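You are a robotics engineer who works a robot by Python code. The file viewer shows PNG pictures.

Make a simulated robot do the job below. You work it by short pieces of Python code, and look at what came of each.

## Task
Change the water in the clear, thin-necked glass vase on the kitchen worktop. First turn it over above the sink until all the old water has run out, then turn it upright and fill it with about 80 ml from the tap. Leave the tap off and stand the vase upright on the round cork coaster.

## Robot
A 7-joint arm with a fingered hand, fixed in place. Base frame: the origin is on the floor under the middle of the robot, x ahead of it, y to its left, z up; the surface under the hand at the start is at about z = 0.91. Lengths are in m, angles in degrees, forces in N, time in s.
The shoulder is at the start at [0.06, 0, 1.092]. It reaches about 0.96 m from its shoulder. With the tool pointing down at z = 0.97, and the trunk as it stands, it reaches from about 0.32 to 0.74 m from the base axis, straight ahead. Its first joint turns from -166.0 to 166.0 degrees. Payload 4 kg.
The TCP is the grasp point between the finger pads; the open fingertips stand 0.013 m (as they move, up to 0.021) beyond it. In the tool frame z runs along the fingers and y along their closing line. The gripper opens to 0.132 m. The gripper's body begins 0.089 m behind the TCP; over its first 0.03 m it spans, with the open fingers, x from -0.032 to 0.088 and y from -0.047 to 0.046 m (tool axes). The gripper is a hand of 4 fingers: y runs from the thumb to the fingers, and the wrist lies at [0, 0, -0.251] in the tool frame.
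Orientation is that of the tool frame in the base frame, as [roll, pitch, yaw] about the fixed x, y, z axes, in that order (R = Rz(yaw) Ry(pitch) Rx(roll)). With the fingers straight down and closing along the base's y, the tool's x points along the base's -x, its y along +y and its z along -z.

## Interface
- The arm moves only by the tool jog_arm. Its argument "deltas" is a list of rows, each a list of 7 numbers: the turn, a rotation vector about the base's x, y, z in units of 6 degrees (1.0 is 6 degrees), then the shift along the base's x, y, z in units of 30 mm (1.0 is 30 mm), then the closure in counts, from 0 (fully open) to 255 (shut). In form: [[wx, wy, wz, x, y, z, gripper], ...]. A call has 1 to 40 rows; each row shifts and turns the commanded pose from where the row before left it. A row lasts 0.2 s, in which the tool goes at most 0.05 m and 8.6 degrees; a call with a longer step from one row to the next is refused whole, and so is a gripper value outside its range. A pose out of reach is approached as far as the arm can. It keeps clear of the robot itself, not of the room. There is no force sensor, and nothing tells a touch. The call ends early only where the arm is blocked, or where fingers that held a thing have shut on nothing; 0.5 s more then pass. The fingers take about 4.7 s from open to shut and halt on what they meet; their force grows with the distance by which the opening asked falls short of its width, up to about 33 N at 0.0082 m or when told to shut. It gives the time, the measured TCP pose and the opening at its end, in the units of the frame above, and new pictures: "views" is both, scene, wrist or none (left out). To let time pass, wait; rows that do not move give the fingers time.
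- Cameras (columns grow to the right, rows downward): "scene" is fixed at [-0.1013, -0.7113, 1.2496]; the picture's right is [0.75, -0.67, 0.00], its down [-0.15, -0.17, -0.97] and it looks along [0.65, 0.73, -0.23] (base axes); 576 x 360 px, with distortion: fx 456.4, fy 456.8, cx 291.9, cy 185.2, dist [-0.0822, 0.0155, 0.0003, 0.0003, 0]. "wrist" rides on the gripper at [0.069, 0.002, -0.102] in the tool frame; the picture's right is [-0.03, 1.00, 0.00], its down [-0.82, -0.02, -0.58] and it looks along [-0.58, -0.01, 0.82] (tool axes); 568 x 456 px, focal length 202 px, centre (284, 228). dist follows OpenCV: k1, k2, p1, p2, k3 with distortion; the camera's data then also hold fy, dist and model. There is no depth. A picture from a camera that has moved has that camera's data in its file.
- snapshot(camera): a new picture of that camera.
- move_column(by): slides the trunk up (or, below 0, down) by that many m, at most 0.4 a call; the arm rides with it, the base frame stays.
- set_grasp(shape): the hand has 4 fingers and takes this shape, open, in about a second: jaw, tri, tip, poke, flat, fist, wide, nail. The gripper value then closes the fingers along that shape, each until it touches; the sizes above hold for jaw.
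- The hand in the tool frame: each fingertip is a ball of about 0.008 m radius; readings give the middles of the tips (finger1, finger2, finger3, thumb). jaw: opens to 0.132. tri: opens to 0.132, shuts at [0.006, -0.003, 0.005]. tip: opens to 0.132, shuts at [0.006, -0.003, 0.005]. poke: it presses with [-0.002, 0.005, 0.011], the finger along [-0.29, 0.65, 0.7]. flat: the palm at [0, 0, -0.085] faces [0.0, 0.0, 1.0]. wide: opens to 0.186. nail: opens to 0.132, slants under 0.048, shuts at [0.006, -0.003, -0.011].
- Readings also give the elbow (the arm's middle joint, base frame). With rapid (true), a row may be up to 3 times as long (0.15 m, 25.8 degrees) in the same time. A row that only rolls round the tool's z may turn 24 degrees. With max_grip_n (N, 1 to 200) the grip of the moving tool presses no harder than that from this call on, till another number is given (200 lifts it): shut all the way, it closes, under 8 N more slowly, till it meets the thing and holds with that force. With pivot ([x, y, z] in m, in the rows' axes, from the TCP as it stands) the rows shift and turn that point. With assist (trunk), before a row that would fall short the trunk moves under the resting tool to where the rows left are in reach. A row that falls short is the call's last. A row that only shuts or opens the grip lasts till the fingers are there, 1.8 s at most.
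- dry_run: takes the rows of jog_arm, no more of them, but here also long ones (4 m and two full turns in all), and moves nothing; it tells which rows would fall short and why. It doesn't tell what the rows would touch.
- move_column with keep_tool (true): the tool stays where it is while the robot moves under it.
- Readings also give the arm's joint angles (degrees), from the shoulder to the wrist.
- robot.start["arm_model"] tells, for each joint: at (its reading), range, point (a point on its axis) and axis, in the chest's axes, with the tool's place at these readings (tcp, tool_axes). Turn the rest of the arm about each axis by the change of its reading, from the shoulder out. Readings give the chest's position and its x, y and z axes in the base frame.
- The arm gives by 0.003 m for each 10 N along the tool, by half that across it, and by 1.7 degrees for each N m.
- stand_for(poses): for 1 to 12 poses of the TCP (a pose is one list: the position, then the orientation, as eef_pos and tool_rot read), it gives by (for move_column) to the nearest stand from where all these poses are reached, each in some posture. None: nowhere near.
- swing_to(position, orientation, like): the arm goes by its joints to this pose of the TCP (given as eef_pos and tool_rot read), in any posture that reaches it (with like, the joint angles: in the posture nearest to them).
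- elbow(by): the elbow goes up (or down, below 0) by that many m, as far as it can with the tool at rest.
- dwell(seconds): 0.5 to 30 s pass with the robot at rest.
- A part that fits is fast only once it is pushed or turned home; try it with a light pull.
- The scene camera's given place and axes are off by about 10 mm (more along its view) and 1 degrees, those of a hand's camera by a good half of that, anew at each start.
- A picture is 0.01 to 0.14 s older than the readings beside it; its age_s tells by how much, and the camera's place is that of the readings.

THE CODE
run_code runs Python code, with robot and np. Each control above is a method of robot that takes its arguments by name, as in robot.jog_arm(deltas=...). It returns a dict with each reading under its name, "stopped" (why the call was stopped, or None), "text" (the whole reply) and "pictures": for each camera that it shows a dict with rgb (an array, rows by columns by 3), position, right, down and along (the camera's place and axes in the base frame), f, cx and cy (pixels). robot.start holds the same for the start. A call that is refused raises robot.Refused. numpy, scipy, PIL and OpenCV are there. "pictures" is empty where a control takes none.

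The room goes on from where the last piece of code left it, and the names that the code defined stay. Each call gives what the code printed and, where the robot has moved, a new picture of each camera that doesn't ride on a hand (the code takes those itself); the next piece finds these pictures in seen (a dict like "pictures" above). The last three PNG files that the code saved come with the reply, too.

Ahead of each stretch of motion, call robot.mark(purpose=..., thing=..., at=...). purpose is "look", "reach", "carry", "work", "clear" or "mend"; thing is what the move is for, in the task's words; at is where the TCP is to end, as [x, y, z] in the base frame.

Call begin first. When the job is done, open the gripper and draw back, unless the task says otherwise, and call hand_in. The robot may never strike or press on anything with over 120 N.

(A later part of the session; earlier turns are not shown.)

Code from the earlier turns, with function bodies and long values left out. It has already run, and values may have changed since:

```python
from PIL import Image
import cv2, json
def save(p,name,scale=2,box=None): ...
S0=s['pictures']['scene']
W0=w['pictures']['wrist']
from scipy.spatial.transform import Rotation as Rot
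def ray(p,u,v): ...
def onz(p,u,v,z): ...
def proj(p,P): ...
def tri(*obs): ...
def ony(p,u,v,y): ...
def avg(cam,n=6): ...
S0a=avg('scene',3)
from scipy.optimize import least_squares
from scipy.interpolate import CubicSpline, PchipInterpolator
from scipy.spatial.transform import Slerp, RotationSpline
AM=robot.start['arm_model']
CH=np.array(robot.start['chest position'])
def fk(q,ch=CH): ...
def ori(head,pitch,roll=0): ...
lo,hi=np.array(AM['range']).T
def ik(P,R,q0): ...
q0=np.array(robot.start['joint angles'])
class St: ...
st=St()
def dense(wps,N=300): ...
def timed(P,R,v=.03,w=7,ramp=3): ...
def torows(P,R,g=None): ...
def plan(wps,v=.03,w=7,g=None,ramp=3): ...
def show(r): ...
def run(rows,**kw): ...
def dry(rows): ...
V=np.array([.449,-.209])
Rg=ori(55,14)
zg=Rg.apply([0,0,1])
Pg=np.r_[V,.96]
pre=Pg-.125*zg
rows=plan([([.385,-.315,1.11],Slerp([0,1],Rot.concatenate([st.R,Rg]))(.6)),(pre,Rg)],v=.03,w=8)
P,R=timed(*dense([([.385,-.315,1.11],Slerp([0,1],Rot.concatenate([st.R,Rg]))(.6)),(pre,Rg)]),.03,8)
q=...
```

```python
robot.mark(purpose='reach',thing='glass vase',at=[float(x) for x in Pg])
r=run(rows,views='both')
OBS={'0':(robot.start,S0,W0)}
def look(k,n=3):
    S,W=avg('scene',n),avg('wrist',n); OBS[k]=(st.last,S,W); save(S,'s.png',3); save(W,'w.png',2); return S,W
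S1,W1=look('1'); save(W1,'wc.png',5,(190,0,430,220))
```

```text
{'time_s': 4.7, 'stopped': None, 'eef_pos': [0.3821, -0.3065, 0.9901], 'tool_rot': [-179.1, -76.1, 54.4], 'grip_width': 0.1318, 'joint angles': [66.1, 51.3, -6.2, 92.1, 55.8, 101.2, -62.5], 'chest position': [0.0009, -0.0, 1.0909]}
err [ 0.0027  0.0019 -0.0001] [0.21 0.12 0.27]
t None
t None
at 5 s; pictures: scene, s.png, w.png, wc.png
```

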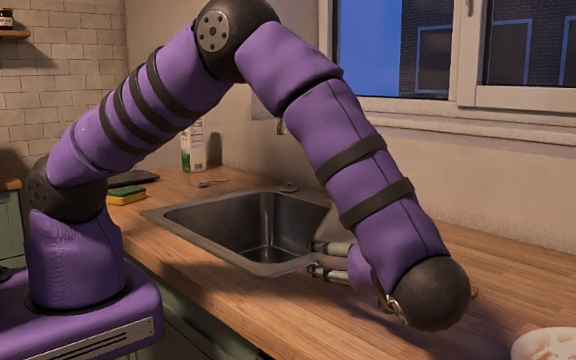

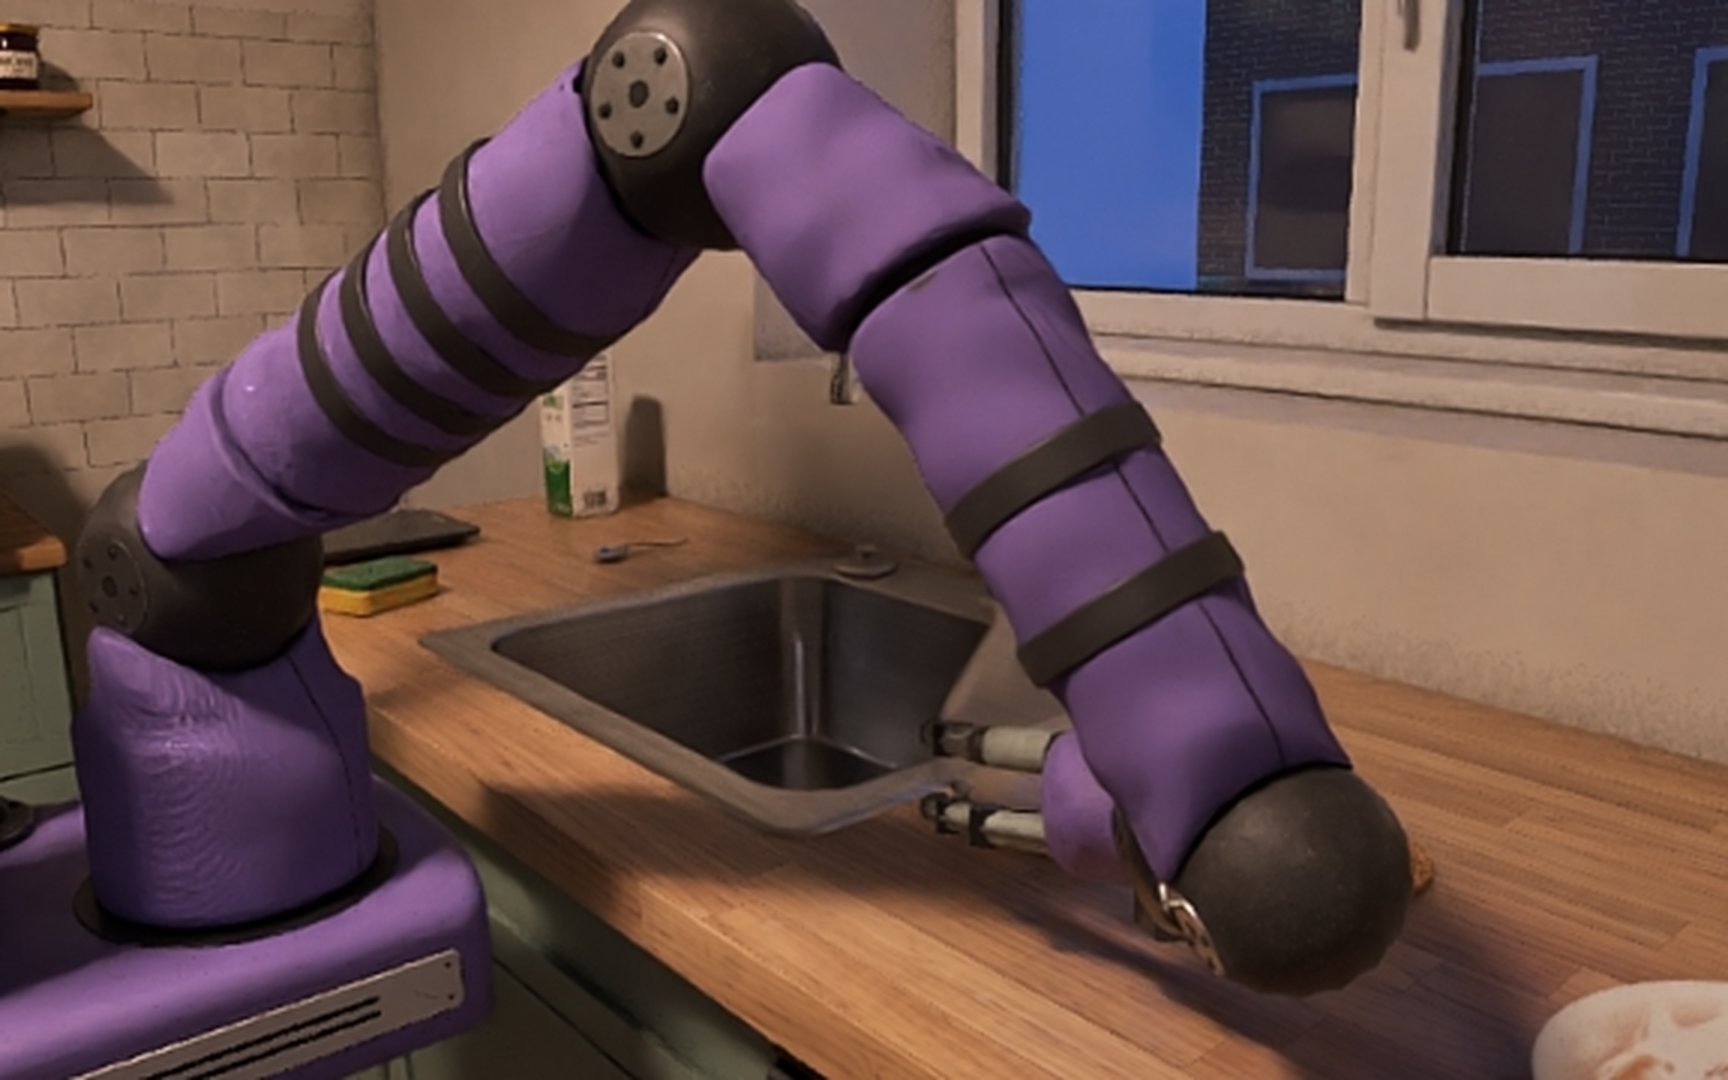

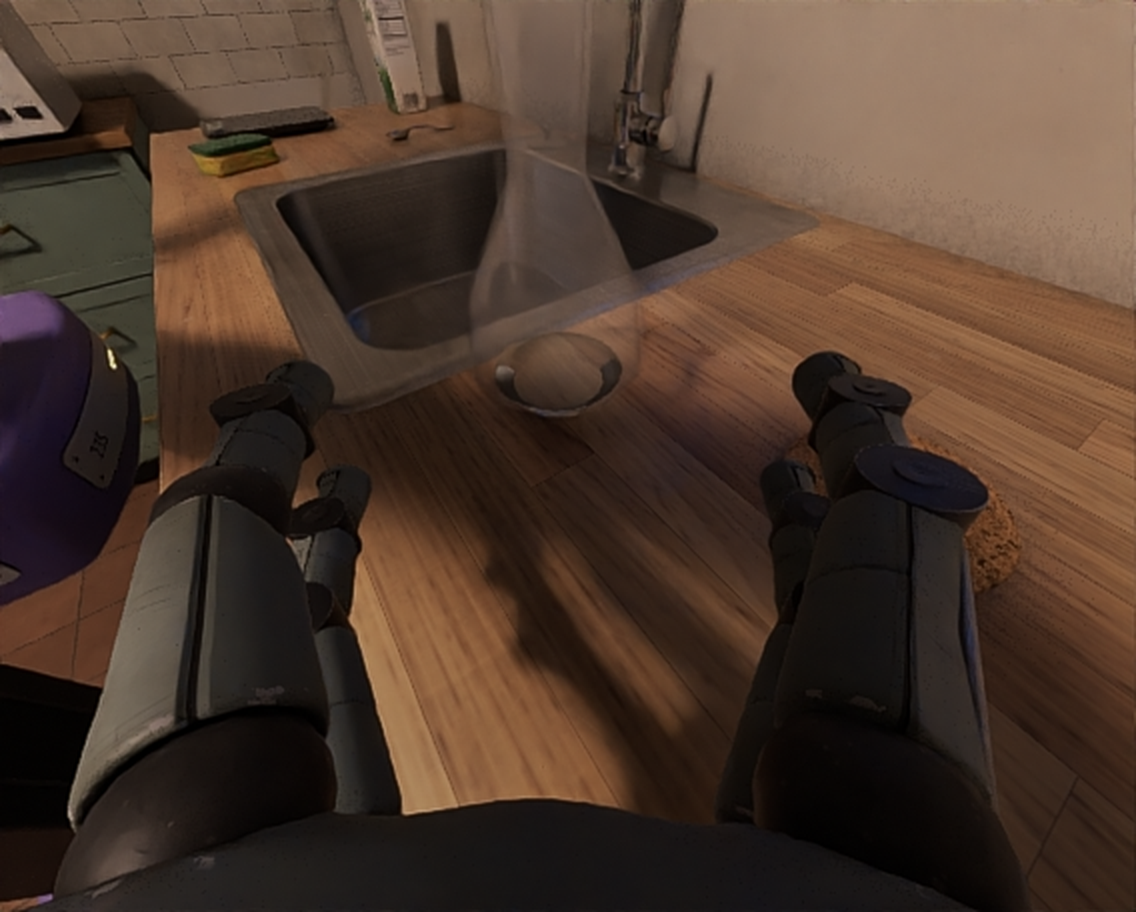

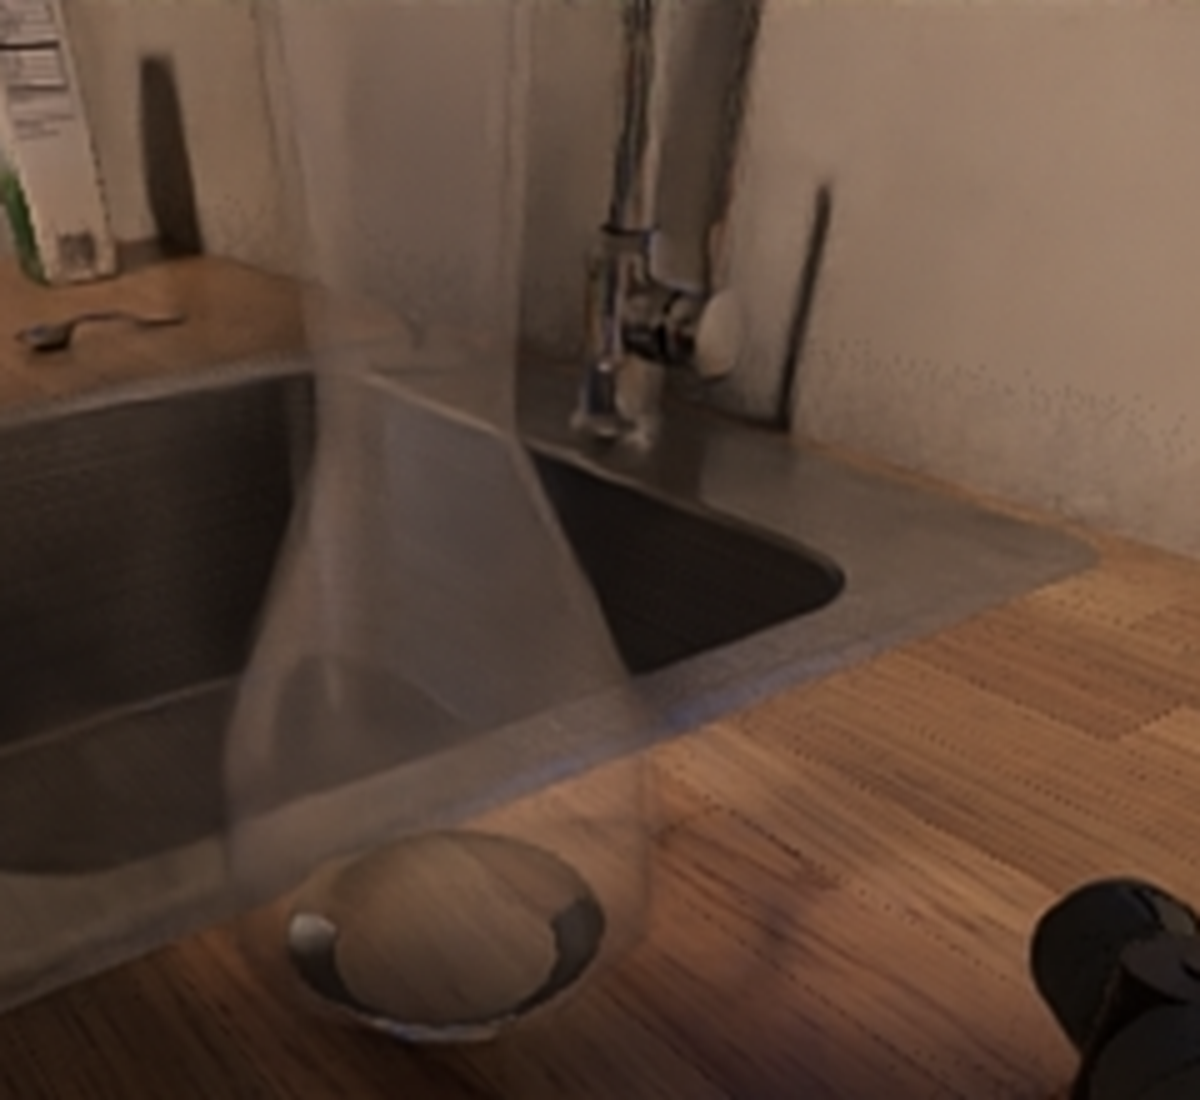

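```python
def pose(r): return np.array(r['eef_pos']),Rot.from_euler('xyz',r['tool_rot'],degrees=True)
def corr(p,c):
    B=np.stack([p['right'],p['down'],p['along']],1); B2=B@Rot.from_rotvec(c[:3]).as_matrix()
    q=dict(p); q['right'],q['down'],q['along']=B2.T; q['position']=np.array(p['position'])+B@c[3:6]; return q
def tipsw(r): P,R=pose(r); return R.apply(r['fingertips'])+P
# tracks: list of (on plane?, [(obs key, cam, u, v, sigma)])
TR=[(0.004,[('0','s',1341/3,857/3,.7),('0','w',248,179.5,.7)]),
    (0.002,[('0','s',864/3,568/3,1.5),('0','w',526,269,1.5)]),
    (None,[('0','s',300+39.2,135+127.7,.7),('0','w',300+340/8,85+380/8,.7),('1','w',190+447/5,927/5,1)]),
    (None,[('0','s',250+457/5,50+612/5,1),('0','w',300+655/8,85+648/8,.7)]),
    (0.002,[('0','s',787/3,838/3,1),('0','w',405,28.5,1.5),('1','w',168,206,4)]),
    (0.002,[('0','s',1276/3,661/3,1),('0','w',344,280,1),('1','w',190+1098/5,553/5,1)]),
    (0.002,[('0','s',418/3,640/3,1),('1','w',117,97,1)]),
    (None,[('0','s',320+478/14,135+733/14,.7),('1','w',190+720/5,333/5,.7)]),
    (None,[('0','s',595/3,498/3,.7),('1','w',190+76/5,250/5,.7)]),
    (None,[('0','s',686/3,540/3,.7),('1','w',190+186/5,317/5,.7)])]
TR=[(z,[(k,c,u-.4,v-.4,s) for k,c,u,v,s in o]) for z,o in TR]
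TIP=[('0','w',0,825/2,380/2,1),('0','w',1,787/2,484/2,1),('0','w',2,344.5/2,488/2,1),('0','w',3,301/2,388/2,1),
     ('0','s',0,250+473/5,50+364/5,.7),('0','s',1,250+546/5,50+357/5,.7),('0','s',2,250+946/5,50+396/5,.7),('0','s',3,250+874/5,50+404/5,.7),
     ('1','s',3,934/3,734/3,1.2),('1','s',2,934/3,808/3,1.2)]
TIP=[(k,c,i,u-.4,v-.4,s) for k,c,i,u,v,s in TIP]
CAL=np.r_[np.zeros(12),.91]
def cam(k,c,x=None):
    x=CAL if x is None else x
    return corr(OBS[k][1],x[:6]) if c=='s' else corr(OBS[k][2],x[6:12])
def BA():
    global CAL
    def f(x):
        C={(k,c):cam(k,c,x) for k in OBS for c in 'sw'}
        e=[x[:3]/.015,x[3:6]/.01,x[6:9]/.009,x[9:12]/.005,[(x[12]-.91)/.006]]
        for z,o in TR:
            A=np.zeros((3,3));b=np.zeros(3);X=None
            rr=[ray(C[k,c],u,v) for k,c,u,v,s in o]
            for it in range(2):
                A=np.zeros((3,3));b=np.zeros(3)
                for (oo,r),(k,c,u,v,s) in zip(rr,o):
                    w=1 if X is None else (C[k,c]['f']/np.linalg.norm(X-oo)/s)**2
                    M=(np.eye(3)-np.outer(r,r))*w;A+=M;b+=M@oo
                if z is not None: A[2,2]+=1e9;b[2]+=1e9*(x[12]+z)
                X=np.linalg.solve(A,b)
            for k,c,u,v,s in o: e.append((proj(C[k,c],X)[0]-[u,v])/s)
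        for k,c,i,u,v,s in TIP: e.append((proj(C[k,c],tipsw(OBS[k][0])[i])[0]-[u,v])/s)
        return np.concatenate(e)
    s=least_squares(f,CAL,loss='soft_l1',x_scale=.01); CAL=s.x
    print(np.degrees(CAL[:3]),CAL[3:6],np.degrees(CAL[6:9]),CAL[9:12],CAL[12],'rms',np.sqrt(np.mean(s.fun**2)),len(s.fun)); return s
s=BA(); print(s.fun.round(1))
def ortho(p,z,x0=.25,x1=.88,y0=-.6,y1=0.,d=.001):
    xs=np.arange(x0,x1,d);ys=np.arange(y0,y1,d);X,Y=np.meshgrid(xs,ys,indexing='ij')
    Pw=np.stack([X.ravel(),Y.ravel(),np.full(X.size,z)],1)
    uv=proj(p,Pw); uv[(Pw-p['position'])@p['along']<.02]=-9
    uv=uv.reshape(*X.shape,2).astype(np.float32)
    return cv2.remap(p['rgb'].astype(np.float32),uv[...,0],uv[...,1],cv2.INTER_CUBIC)
O=[ortho(cam(*a),CAL[12]) for a in (('0','s'),('0','w'),('1','w'))]
Image.fromarray(np.clip(np.hstack(O)*1.3,0,255).astype(np.uint8)).save('o.png')
for z,o in TR: print(tri(*[(cam(k,c),u,v) for k,c,u,v,s in o]))
```

```text
[-0.2188 -0.6117  0.1443] [-0.0037  0.     -0.0144] [-0.2298 -0.1276 -0.5992] [ 0.0035 -0.0021  0.0012] 0.9102992139647496 rms 0.5264466494897071 79
[-0.3 -0.7  0.2 -0.4  0.  -1.4 -0.4 -0.2 -1.2  0.7 -0.4  0.2  0.  -0.7  0.8 -0.4  0.8  0.3 -0.6  0.2 -0.8  0.5 -0.1 -0.2  0.7 -0.9  0.3 -0.2 -0.  -0.1  0.1
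 -0.1 -0.5 -0.7 -0.1 -0.1 -0.1  0.1 -0.7  0.3 -0.4  0.2  0.6 -0.   0.1  0.1 -0.  -0.1  0.1  0.1 -0.2 -0.1  0.3 -0.  -0.8 -0.  -0.  -0.   0.1  0.1  0.2  0.9
 -1.5 -0.4 -1.8  0.2  0.9  0.3  0.1  0.2 -0.1 -0.3 -0.1  0.3 -0.4 -0.1  1.2  0.3  0.3]
(array([ 0.5285, -0.3696,  0.9152]), [0.0011, 0.0011])
(array([0.7927, 0.3402, 0.9033]), [0.0006, 0.0006])
(array([ 0.4463, -0.2042,  0.9284]), [0.0006, 0.0007, 0.0012])
(array([ 0.4457, -0.2043,  1.0927]), [0.0002, 0.0002])
(array([ 0.3238, -0.1365,  0.9109]), [0.0007, 0.0007, 0.0002])
(array([ 0.8209, -0.1397,  0.9118]), [0.0016, 0.0013, 0.0015])
(array([0.3208, 0.3775, 0.9125]), [0.0002, 0.0002])
(array([0.7718, 0.0496, 0.9661]), [0.0003, 0.0003])
(array([0.701 , 0.7383, 0.9318]), [0.0013, 0.0013])
(array([0.7152, 0.5602, 0.9086]), [0.0002, 0.0002])
at 5 s; pictures: o.png
```

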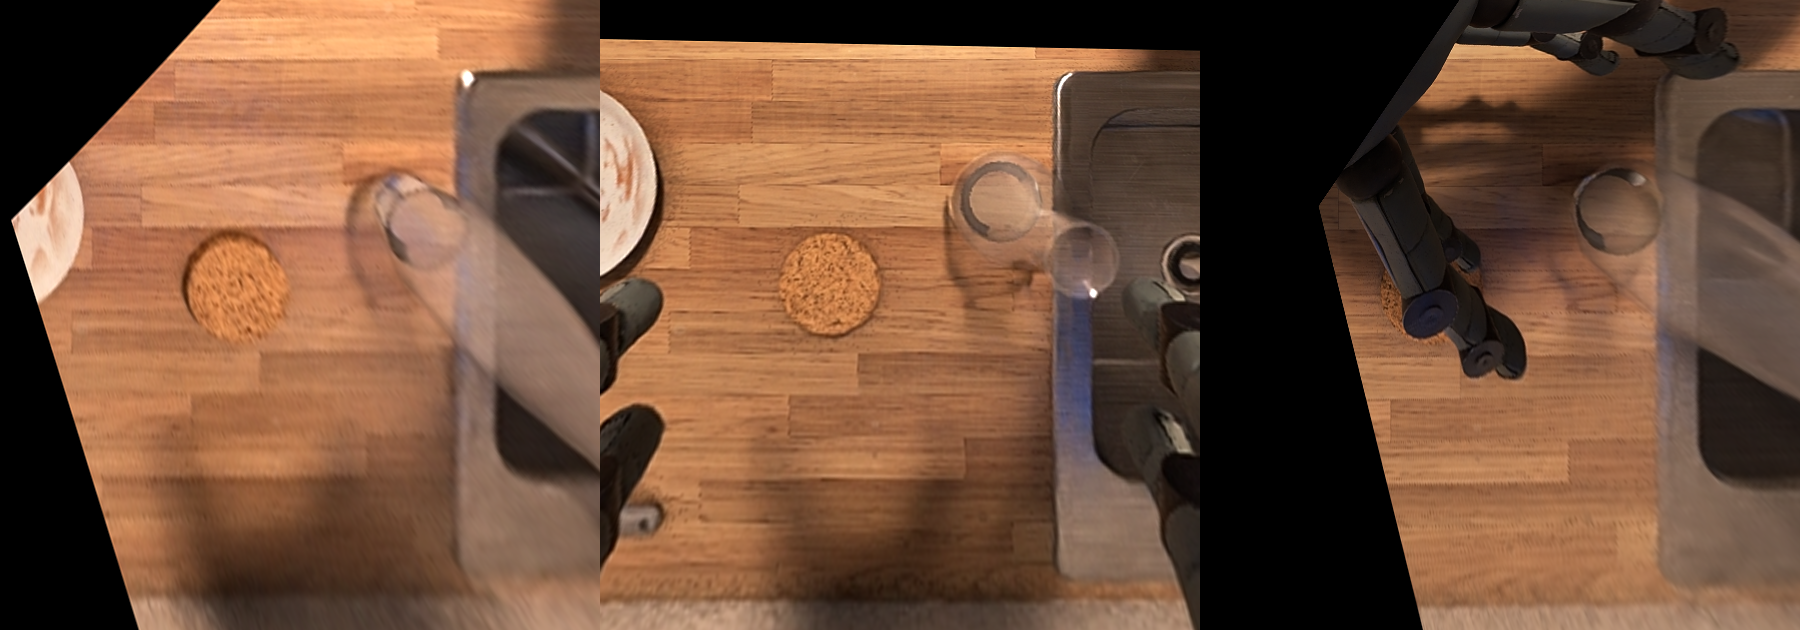

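```python
V=np.array([.446,-.2043]); ZT=.9103
def side(p,V,z0=ZT,d=.0002):
    a=V-p['position'][:2];a/=np.linalg.norm(a);n=np.array([a[1],-a[0]])
    rs=np.arange(-.06,.06,d);hs=np.arange(.19,-.02,-d);H,Rr=np.meshgrid(hs,rs,indexing='ij')
    Pw=np.c_[V+Rr.ravel()[:,None]*n,z0+H.ravel()]
    uv=proj(p,Pw).reshape(*H.shape,2).astype(np.float32)
    im=np.clip(cv2.remap(p['rgb'].astype(np.float32),uv[...,0],uv[...,1],cv2.INTER_CUBIC)*1.5,0,255).astype(np.uint8)
    for h in np.arange(0,.19,.01):
        for r in np.arange(-.05,.051,.01): cv2.circle(im,(int(round((r+.06)/d)),int(round((.19-h)/d))),1,(0,255,0),-1)
        cv2.putText(im,str(int(round(h*1000))),(0,int((.19-h)/d)+4),0,.45,(255,255,0),1)
    return im
Image.fromarray(np.hstack([side(cam('0','s'),V),side(cam('1','w'),V)])).save('p.png')
O=[ortho(cam(*a),.9284,V[0]-.06,V[0]+.06,V[1]-.06,V[1]+.06,.0002)[:600,:600] for a in (('0','s'),('0','w'),('1','w'))]
O=[np.clip(o*1.4,0,255).astype(np.uint8) for o in O]
for o in O:
    for a in range(0,360,10):
        for r in (.03,.035,.04): cv2.circle(o,(int(300+r/.0002*np.cos(np.radians(a))),int(300+r/.0002*np.sin(np.radians(a)))),1,(0,255,0),-1)
Image.fromarray(np.hstack(O)).save('o.png')
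```

```text
at 5 s; pictures: p.png, o.png
```

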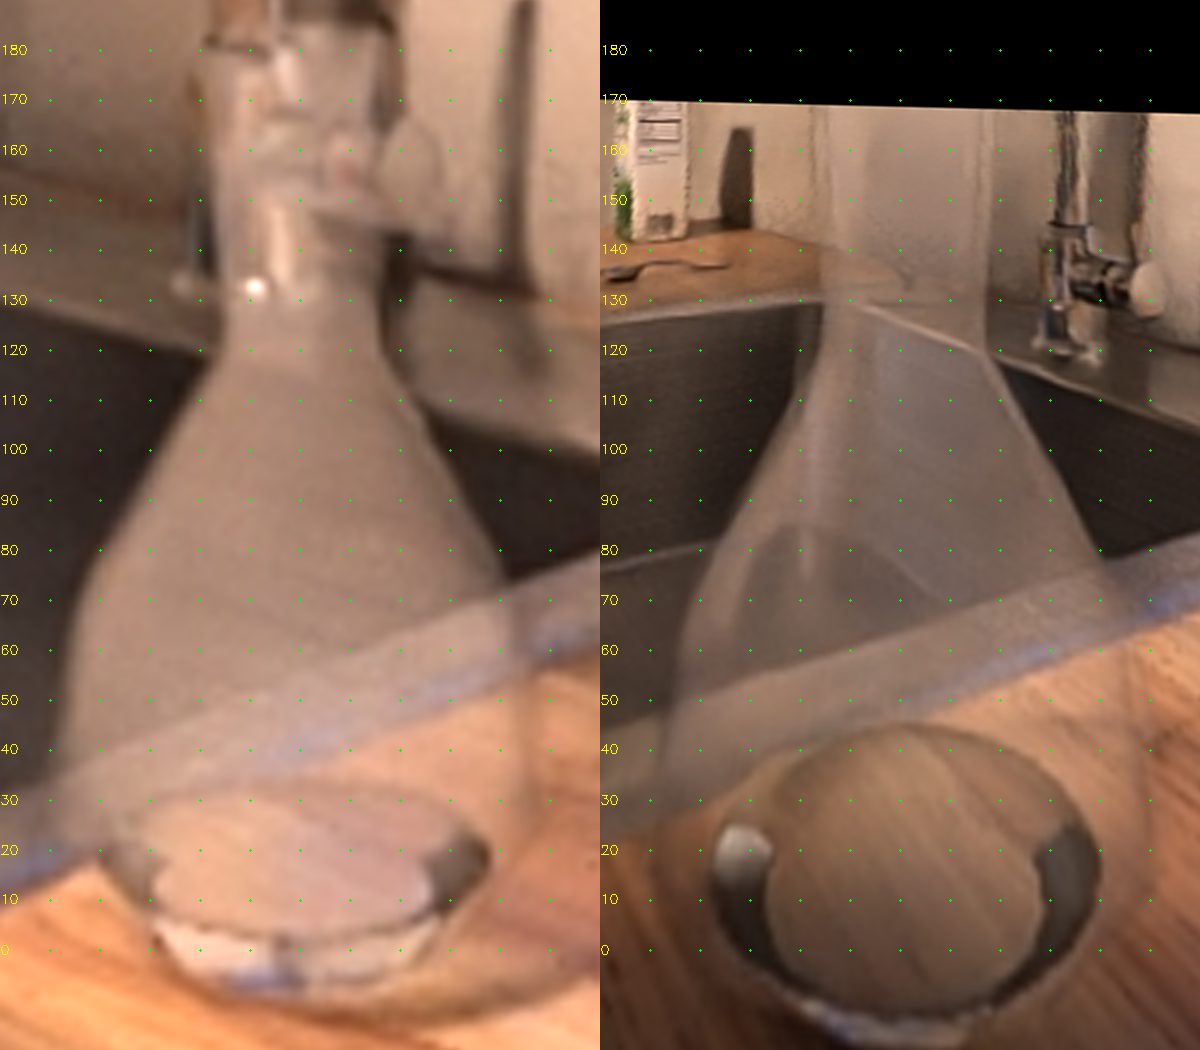

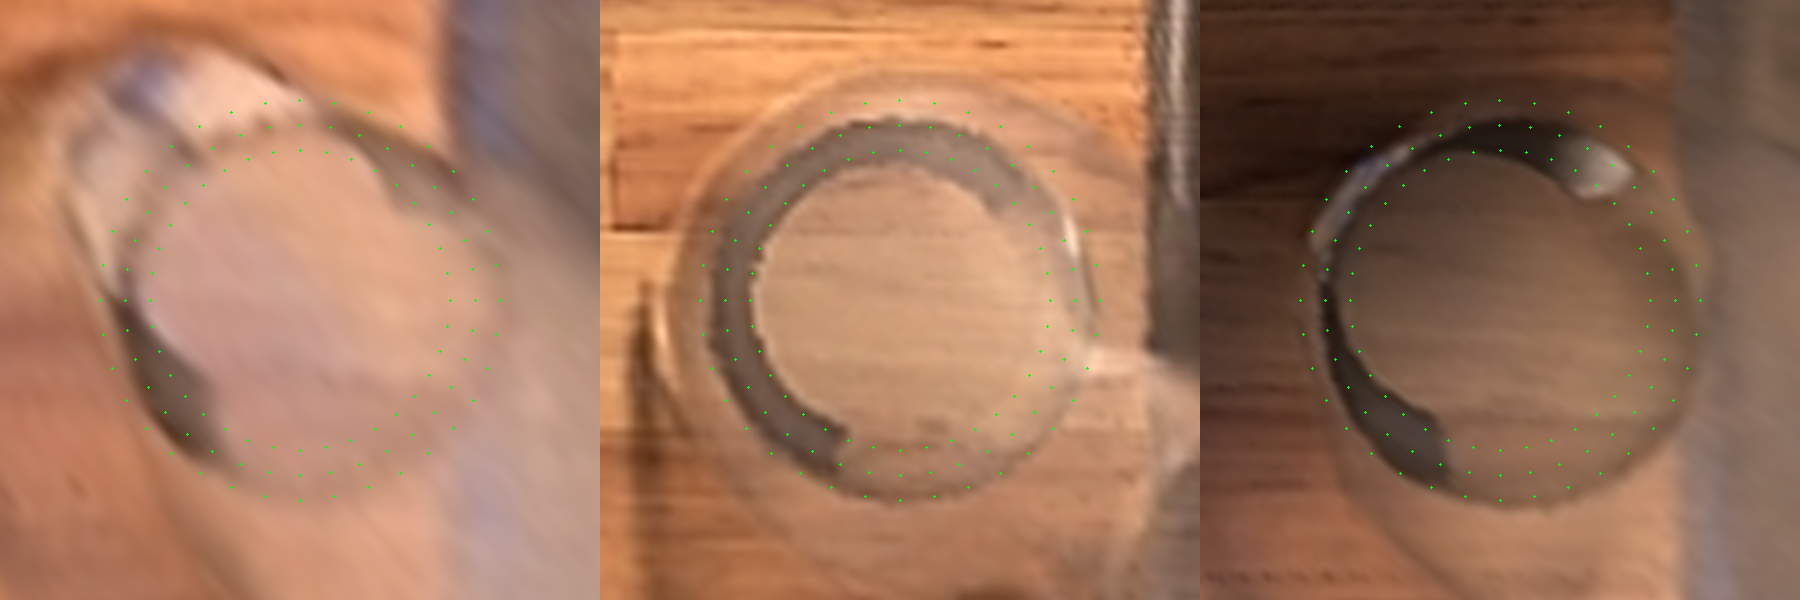

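```python
V=np.array([.4475,-.2037])
Pg=np.r_[V+.002*zg[:2],ZT+.045]
robot.mark(purpose='reach',thing='glass vase',at=[float(x) for x in Pg])
rows=plan([(Pg,Rg)],v=.02,w=6)
r=run(rows)
S2,W2=look('2')
```

```text
{'time_s': 7.0, 'stopped': None, 'eef_pos': [0.447, -0.2035, 0.9556], 'tool_rot': [178.7, -76.0, 56.3], 'grip_width': 0.1318, 'joint angles': [57.8, 49.4, -1.1, 106.9, 63.6, 86.9, -68.9], 'chest position': [0.0014, -0.0, 1.0909]}
err [-0.0016 -0.0014  0.0003] [-0.18 -0.26  0.04]
t None
t None
at 7 s; pictures: scene, s.png, w.png
```

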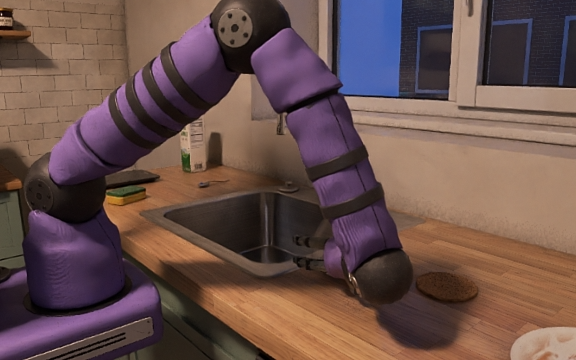

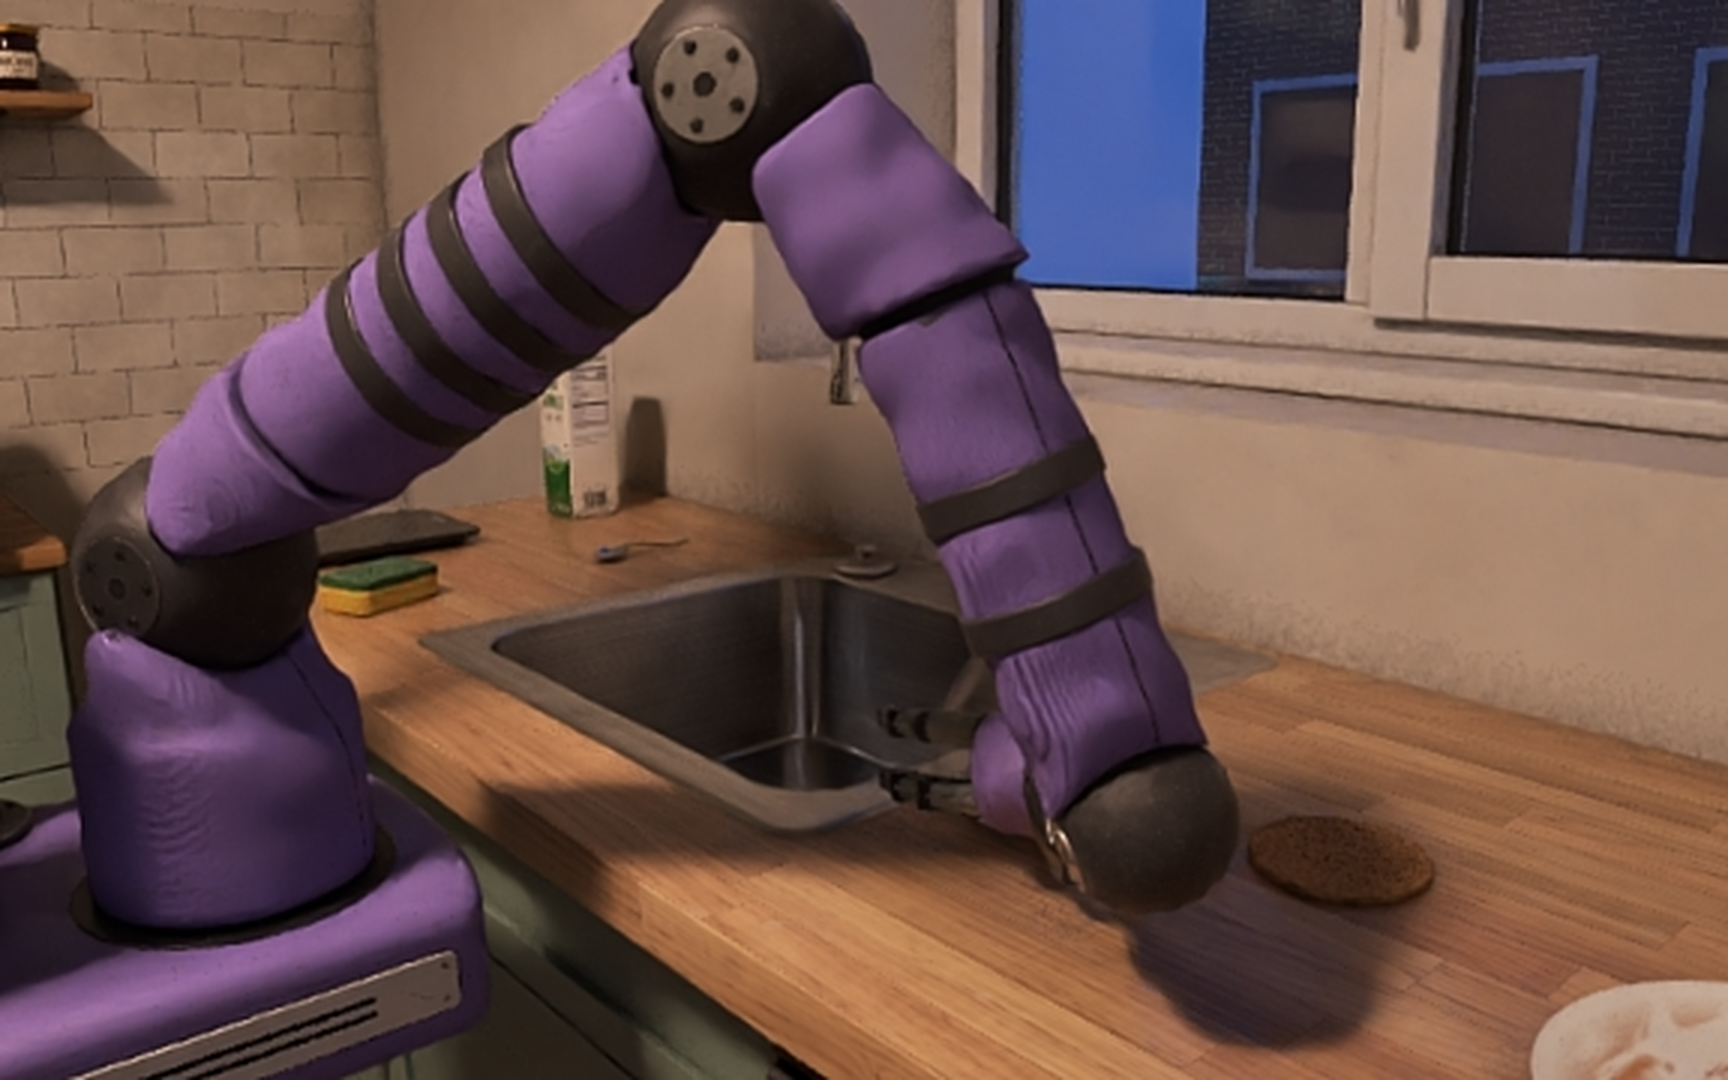

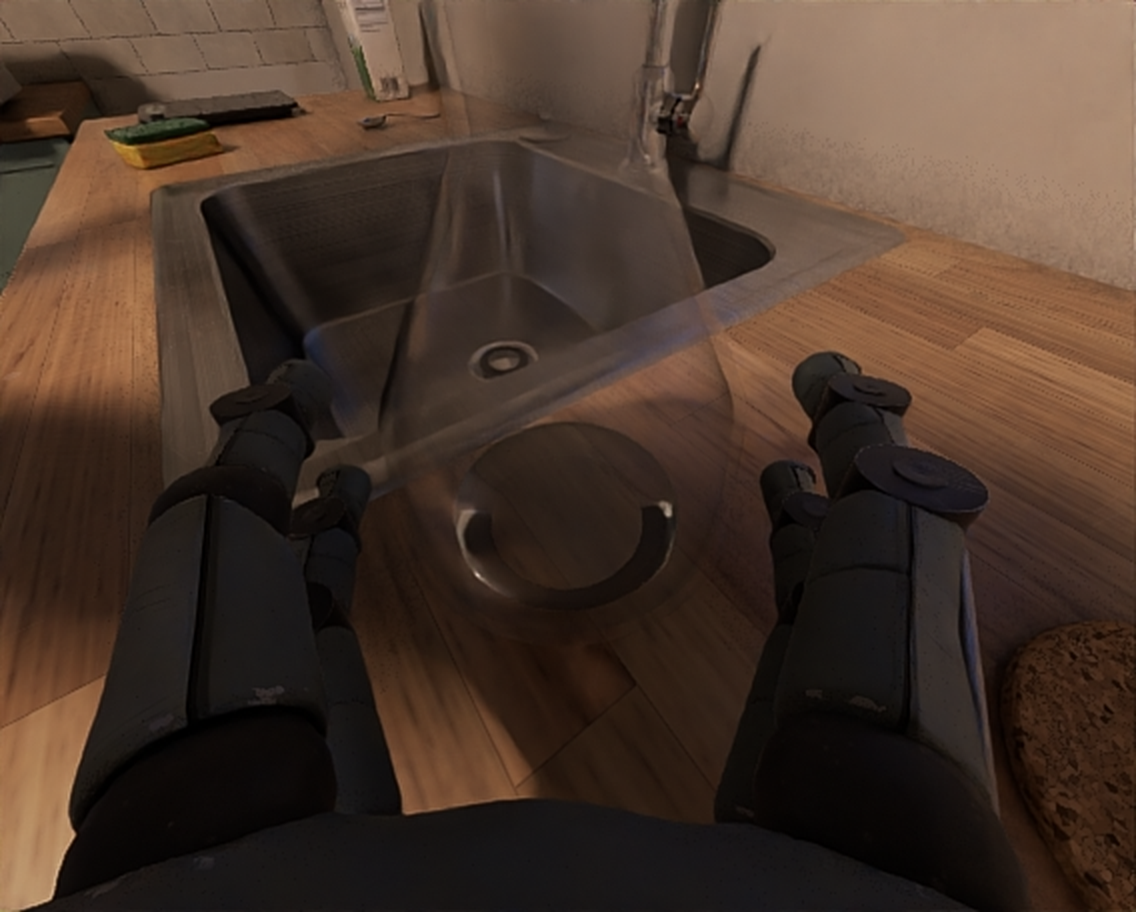

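```python
st.P=Pg-np.array([.0027,.0019,-.0001]); st.R=Rot.from_rotvec([-.21,-.12,-.27],degrees=True)*Rg
def run(rows,**kw):
    r=robot.jog_arm(deltas=rows,**kw)
    for x in rows:
        st.R=Rot.from_rotvec(np.array(x[:3])*6,degrees=True)*st.R; st.P=st.P+np.array(x[3:6])*.03
    st.g=rows[-1][6]; st.last=r; show(r)
    mP,mR=pose(r)
    print('err',(mP-st.P).round(4),(mR*st.R.inv()).as_rotvec(degrees=True).round(2))
    if r['stopped']: print(r['text']); st.P,st.R=mP,mR
    return r
r=run([[0,0,0,0,0,0,255]],max_grip_n=22)
print(r['text'])
S3,W3=look('3')
def top(p,V,z,gain=2.,rs=(.03,.035,.04,.045)):
    o=np.clip(ortho(p,z,V[0]-.06,V[0]+.0601,V[1]-.06,V[1]+.0601,.0002)[:600,:600]*gain,0,255).astype(np.uint8)
    for a in range(0,360,10):
        for r in rs: cv2.circle(o,(int(300+r/.0002*np.cos(np.radians(a))),int(300+r/.0002*np.sin(np.radians(a)))),1,(0,255,0),-1)
    return o
Image.fromarray(np.hstack([top(cam(k,'w'),V,.9284,2.5) for k in '123'])).save('o.png')
```

```text
{'time_s': 10.8, 'stopped': None, 'eef_pos': [0.4459, -0.2033, 0.9561], 'tool_rot': [179.0, -75.9, 56.1], 'grip_width': 0.088, 'joint angles': [57.8, 49.2, -1.1, 107.0, 63.5, 86.9, -68.9], 'chest position': [0.0011, -0.0, 1.0909]}
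err [-0.      0.0007  0.0007] [-0.01 -0.02  0.4 ]
time_s: 10.8
eef_pos: [0.4459, -0.2033, 0.9561]
tool_rot: [179.0, -75.9, 56.1]
grip_width: 0.088
shape: jaw
fingertips: [[0.0181, 0.0497, 0.0047], [-0.0177, 0.055, 0.0065], [-0.0188, -0.0534, 0.0066], [0.0188, -0.0492, 0.0056]]
joint angles: [57.8, 49.2, -1.1, 107.0, 63.5, 86.9, -68.9]
elbow: [0.2207, -0.2593, 1.3056]
joints allow a turn about the tool's z of: [250.0, -190.0]
trunk travel left (down, up): [-0.537, 0.053]
chest position: [0.0011, -0.0, 1.0909]
chest axes: [[1.0, 0.0002, -0.0002], [-0.0002, 1.0, 0.0], [0.0002, 0.0, 1.0]]
t None
t None
at 11 s; pictures: scene, s.png, w.png, o.png
```

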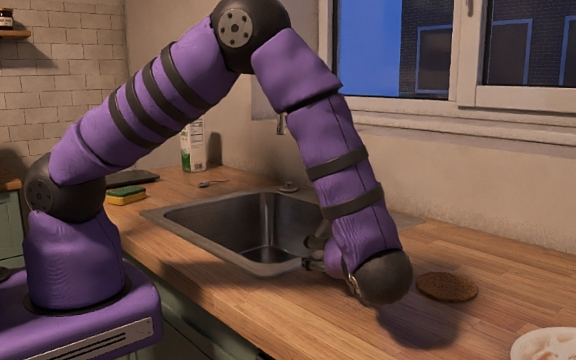

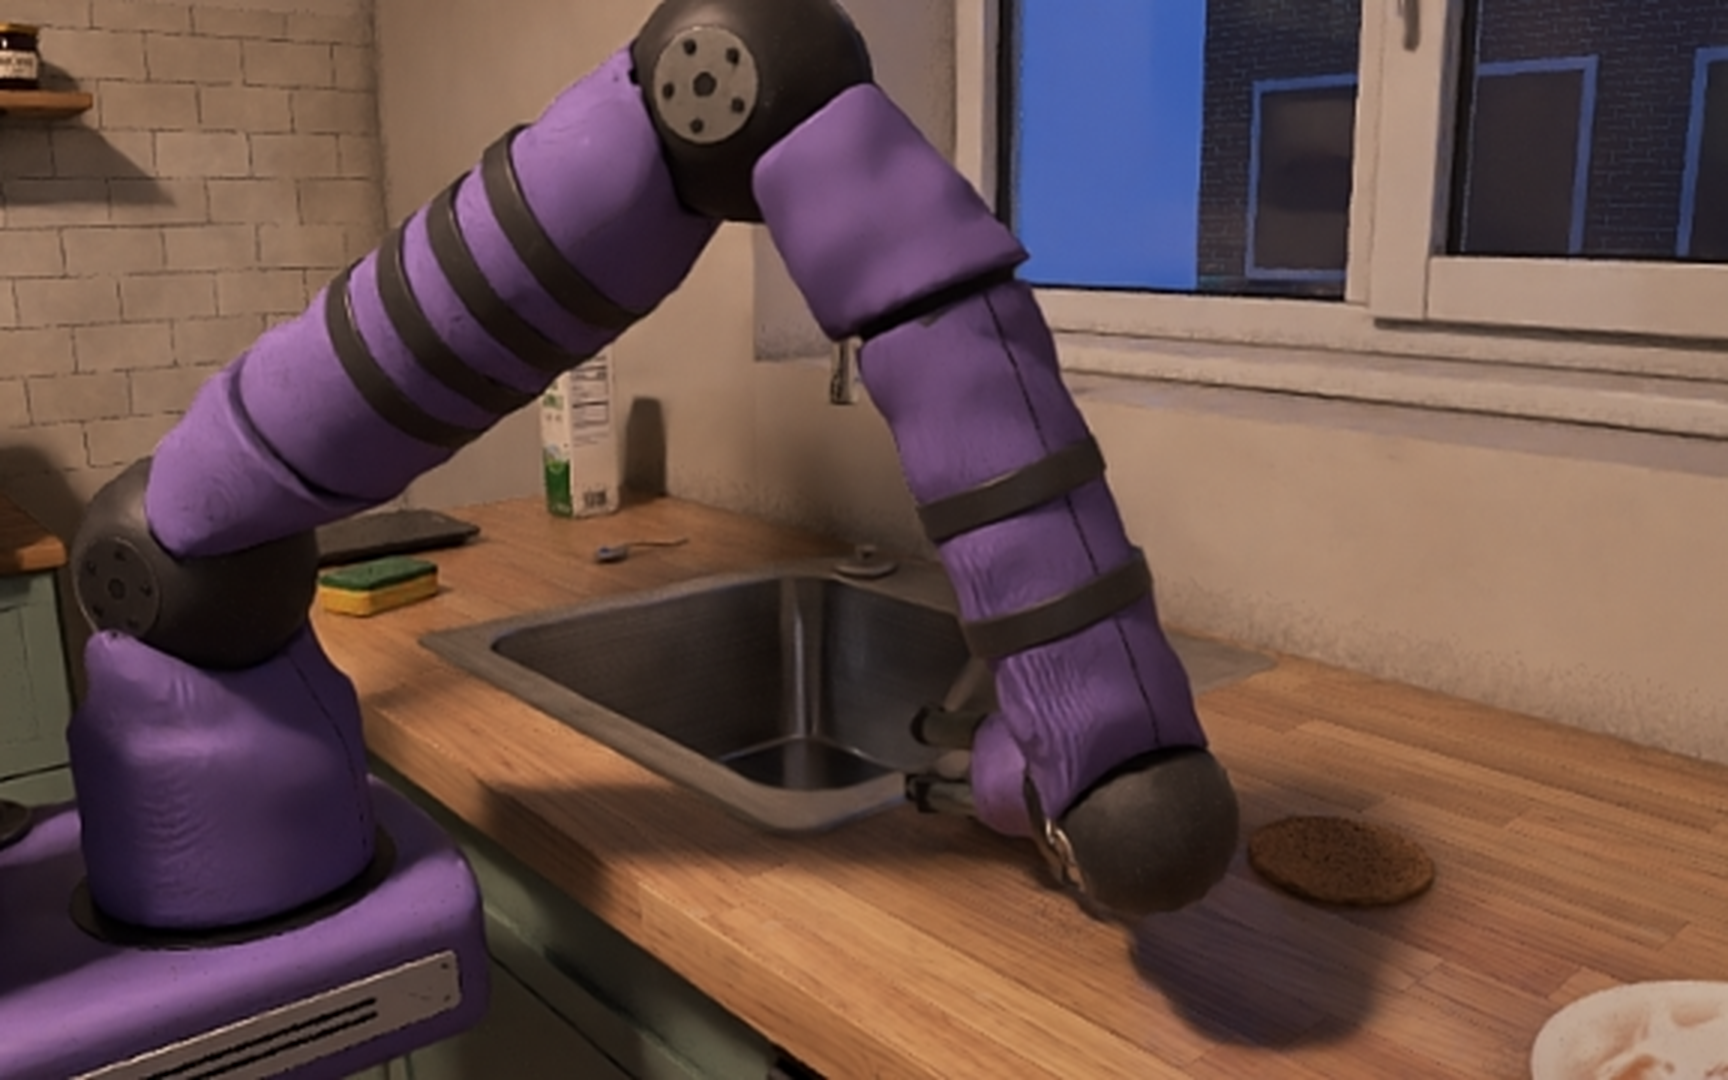

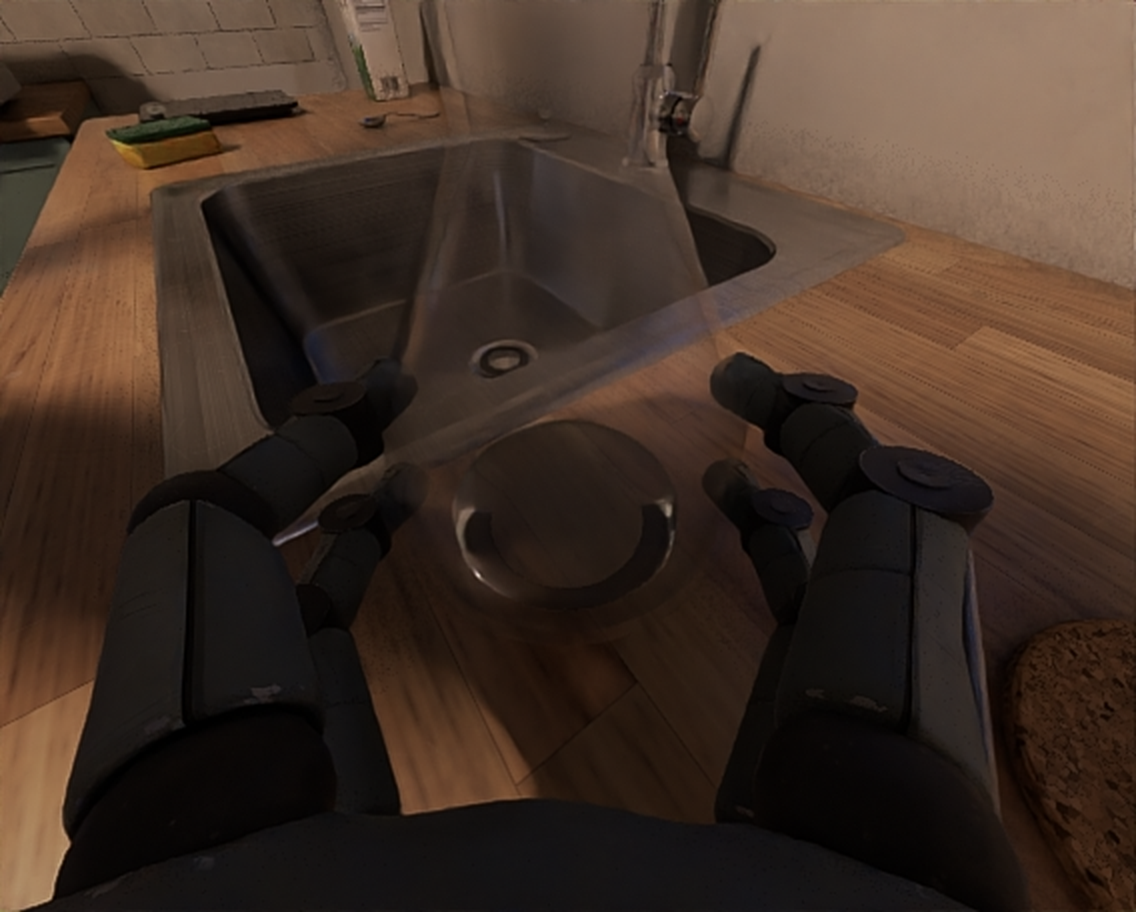

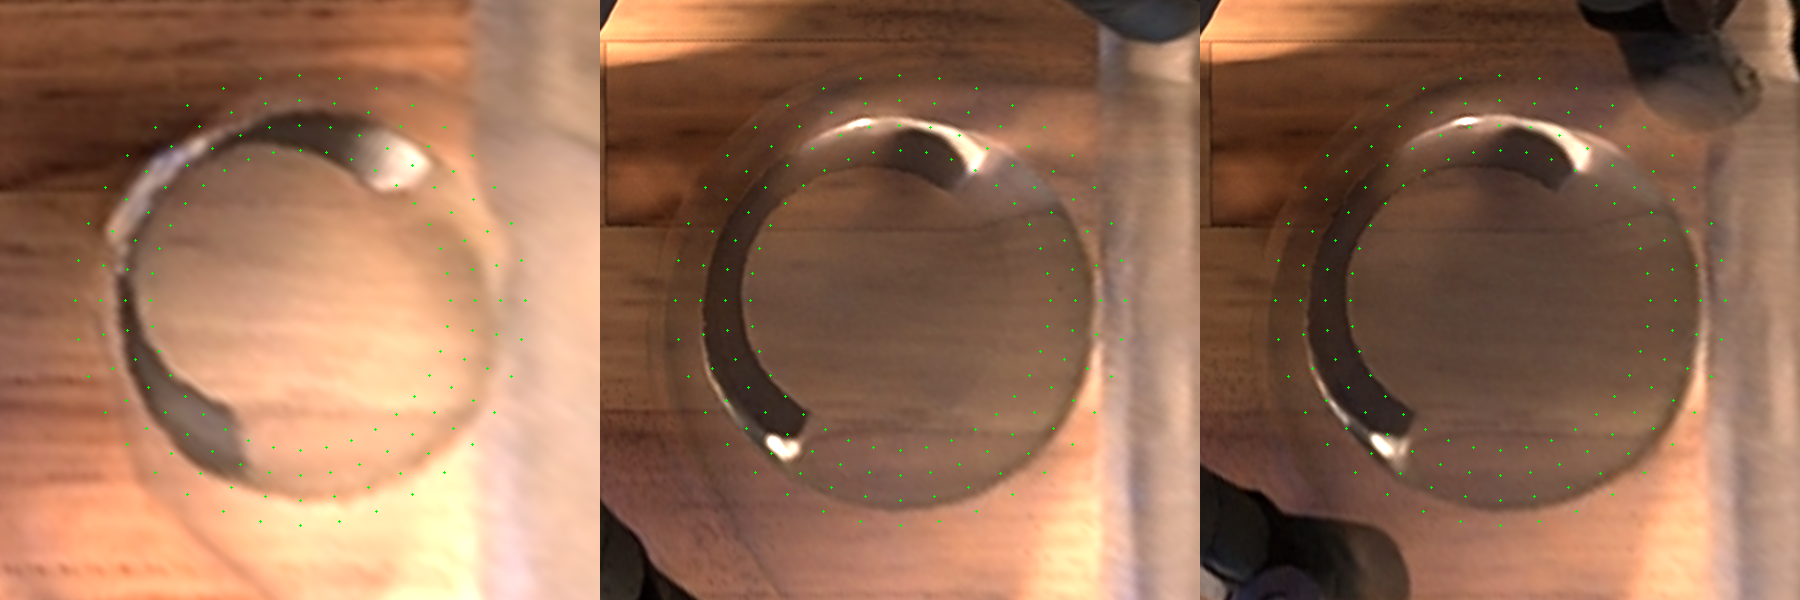

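```python
Pgr,Rgr=pose(r)
UP=Rgr.inv().apply([0,0,1]); BOT=Rgr.inv().apply(np.r_[.4487,-.2032,ZT]-Pgr); print(UP,BOT)
print('outlet',ony(cam('0','s'),250+157/5-.4,50+421/5-.4,.12))
print('drain',tri((cam('0','w'),380+365/6-.4,100+408/6-.4),(cam('3','w'),503/2-.4,358/2-.4)))
Ps=np.array([.47,.075,1.025]); Rs=ori(68,14)
carry=plan([([.447,-.195,.995],ori(55.5,14)),([.455,-.11,1.022],ori(60,14)),(Ps,Rs)],v=.024,w=5)
pourw=[([.468,.08,1.025],ori(68,7,90)),([.48,.08,1.025],ori(68,0,179.9))]
sv=(st.P,st.R); st.P,st.R=Ps,Rs; pr=plan(pourw,w=25,ramp=0); st.P,st.R=sv
dry(carry+pr)
robot.mark(purpose='carry',thing='glass vase',at=[float(x) for x in Ps])
r=run(carry)
S4,W4=look('4')
```

```text
[ 0.9699  0.0043 -0.2436] [-0.044   0.002   0.0128]
outlet [0.5843 0.12   1.1157]
drain (array([0.5688, 0.1109, 0.7544]), [0.001, 0.001])
24 every row is in reach
fingertips at the last pose, as now bent (base frame): [[0.436, 0.103, 1.007], [0.432, 0.106, 1.043], [0.532, 0.066, 1.043], [0.528, 0.066, 1.006]]
{'time_s': 14.5, 'stopped': None, 'eef_pos': [0.4699, 0.073, 1.0262], 'tool_rot': [-179.3, -75.7, 67.0], 'grip_width': 0.088, 'joint angles': [36.2, 30.6, 12.2, 132.6, 80.3, 71.5, -71.1], 'chest position': [0.0005, 0.0005, 1.0909]}
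err [-0.0001 -0.002   0.0012] [-0.21  0.27 -0.32]
t None
t None
at 14 s; pictures: scene, s.png, w.png
```

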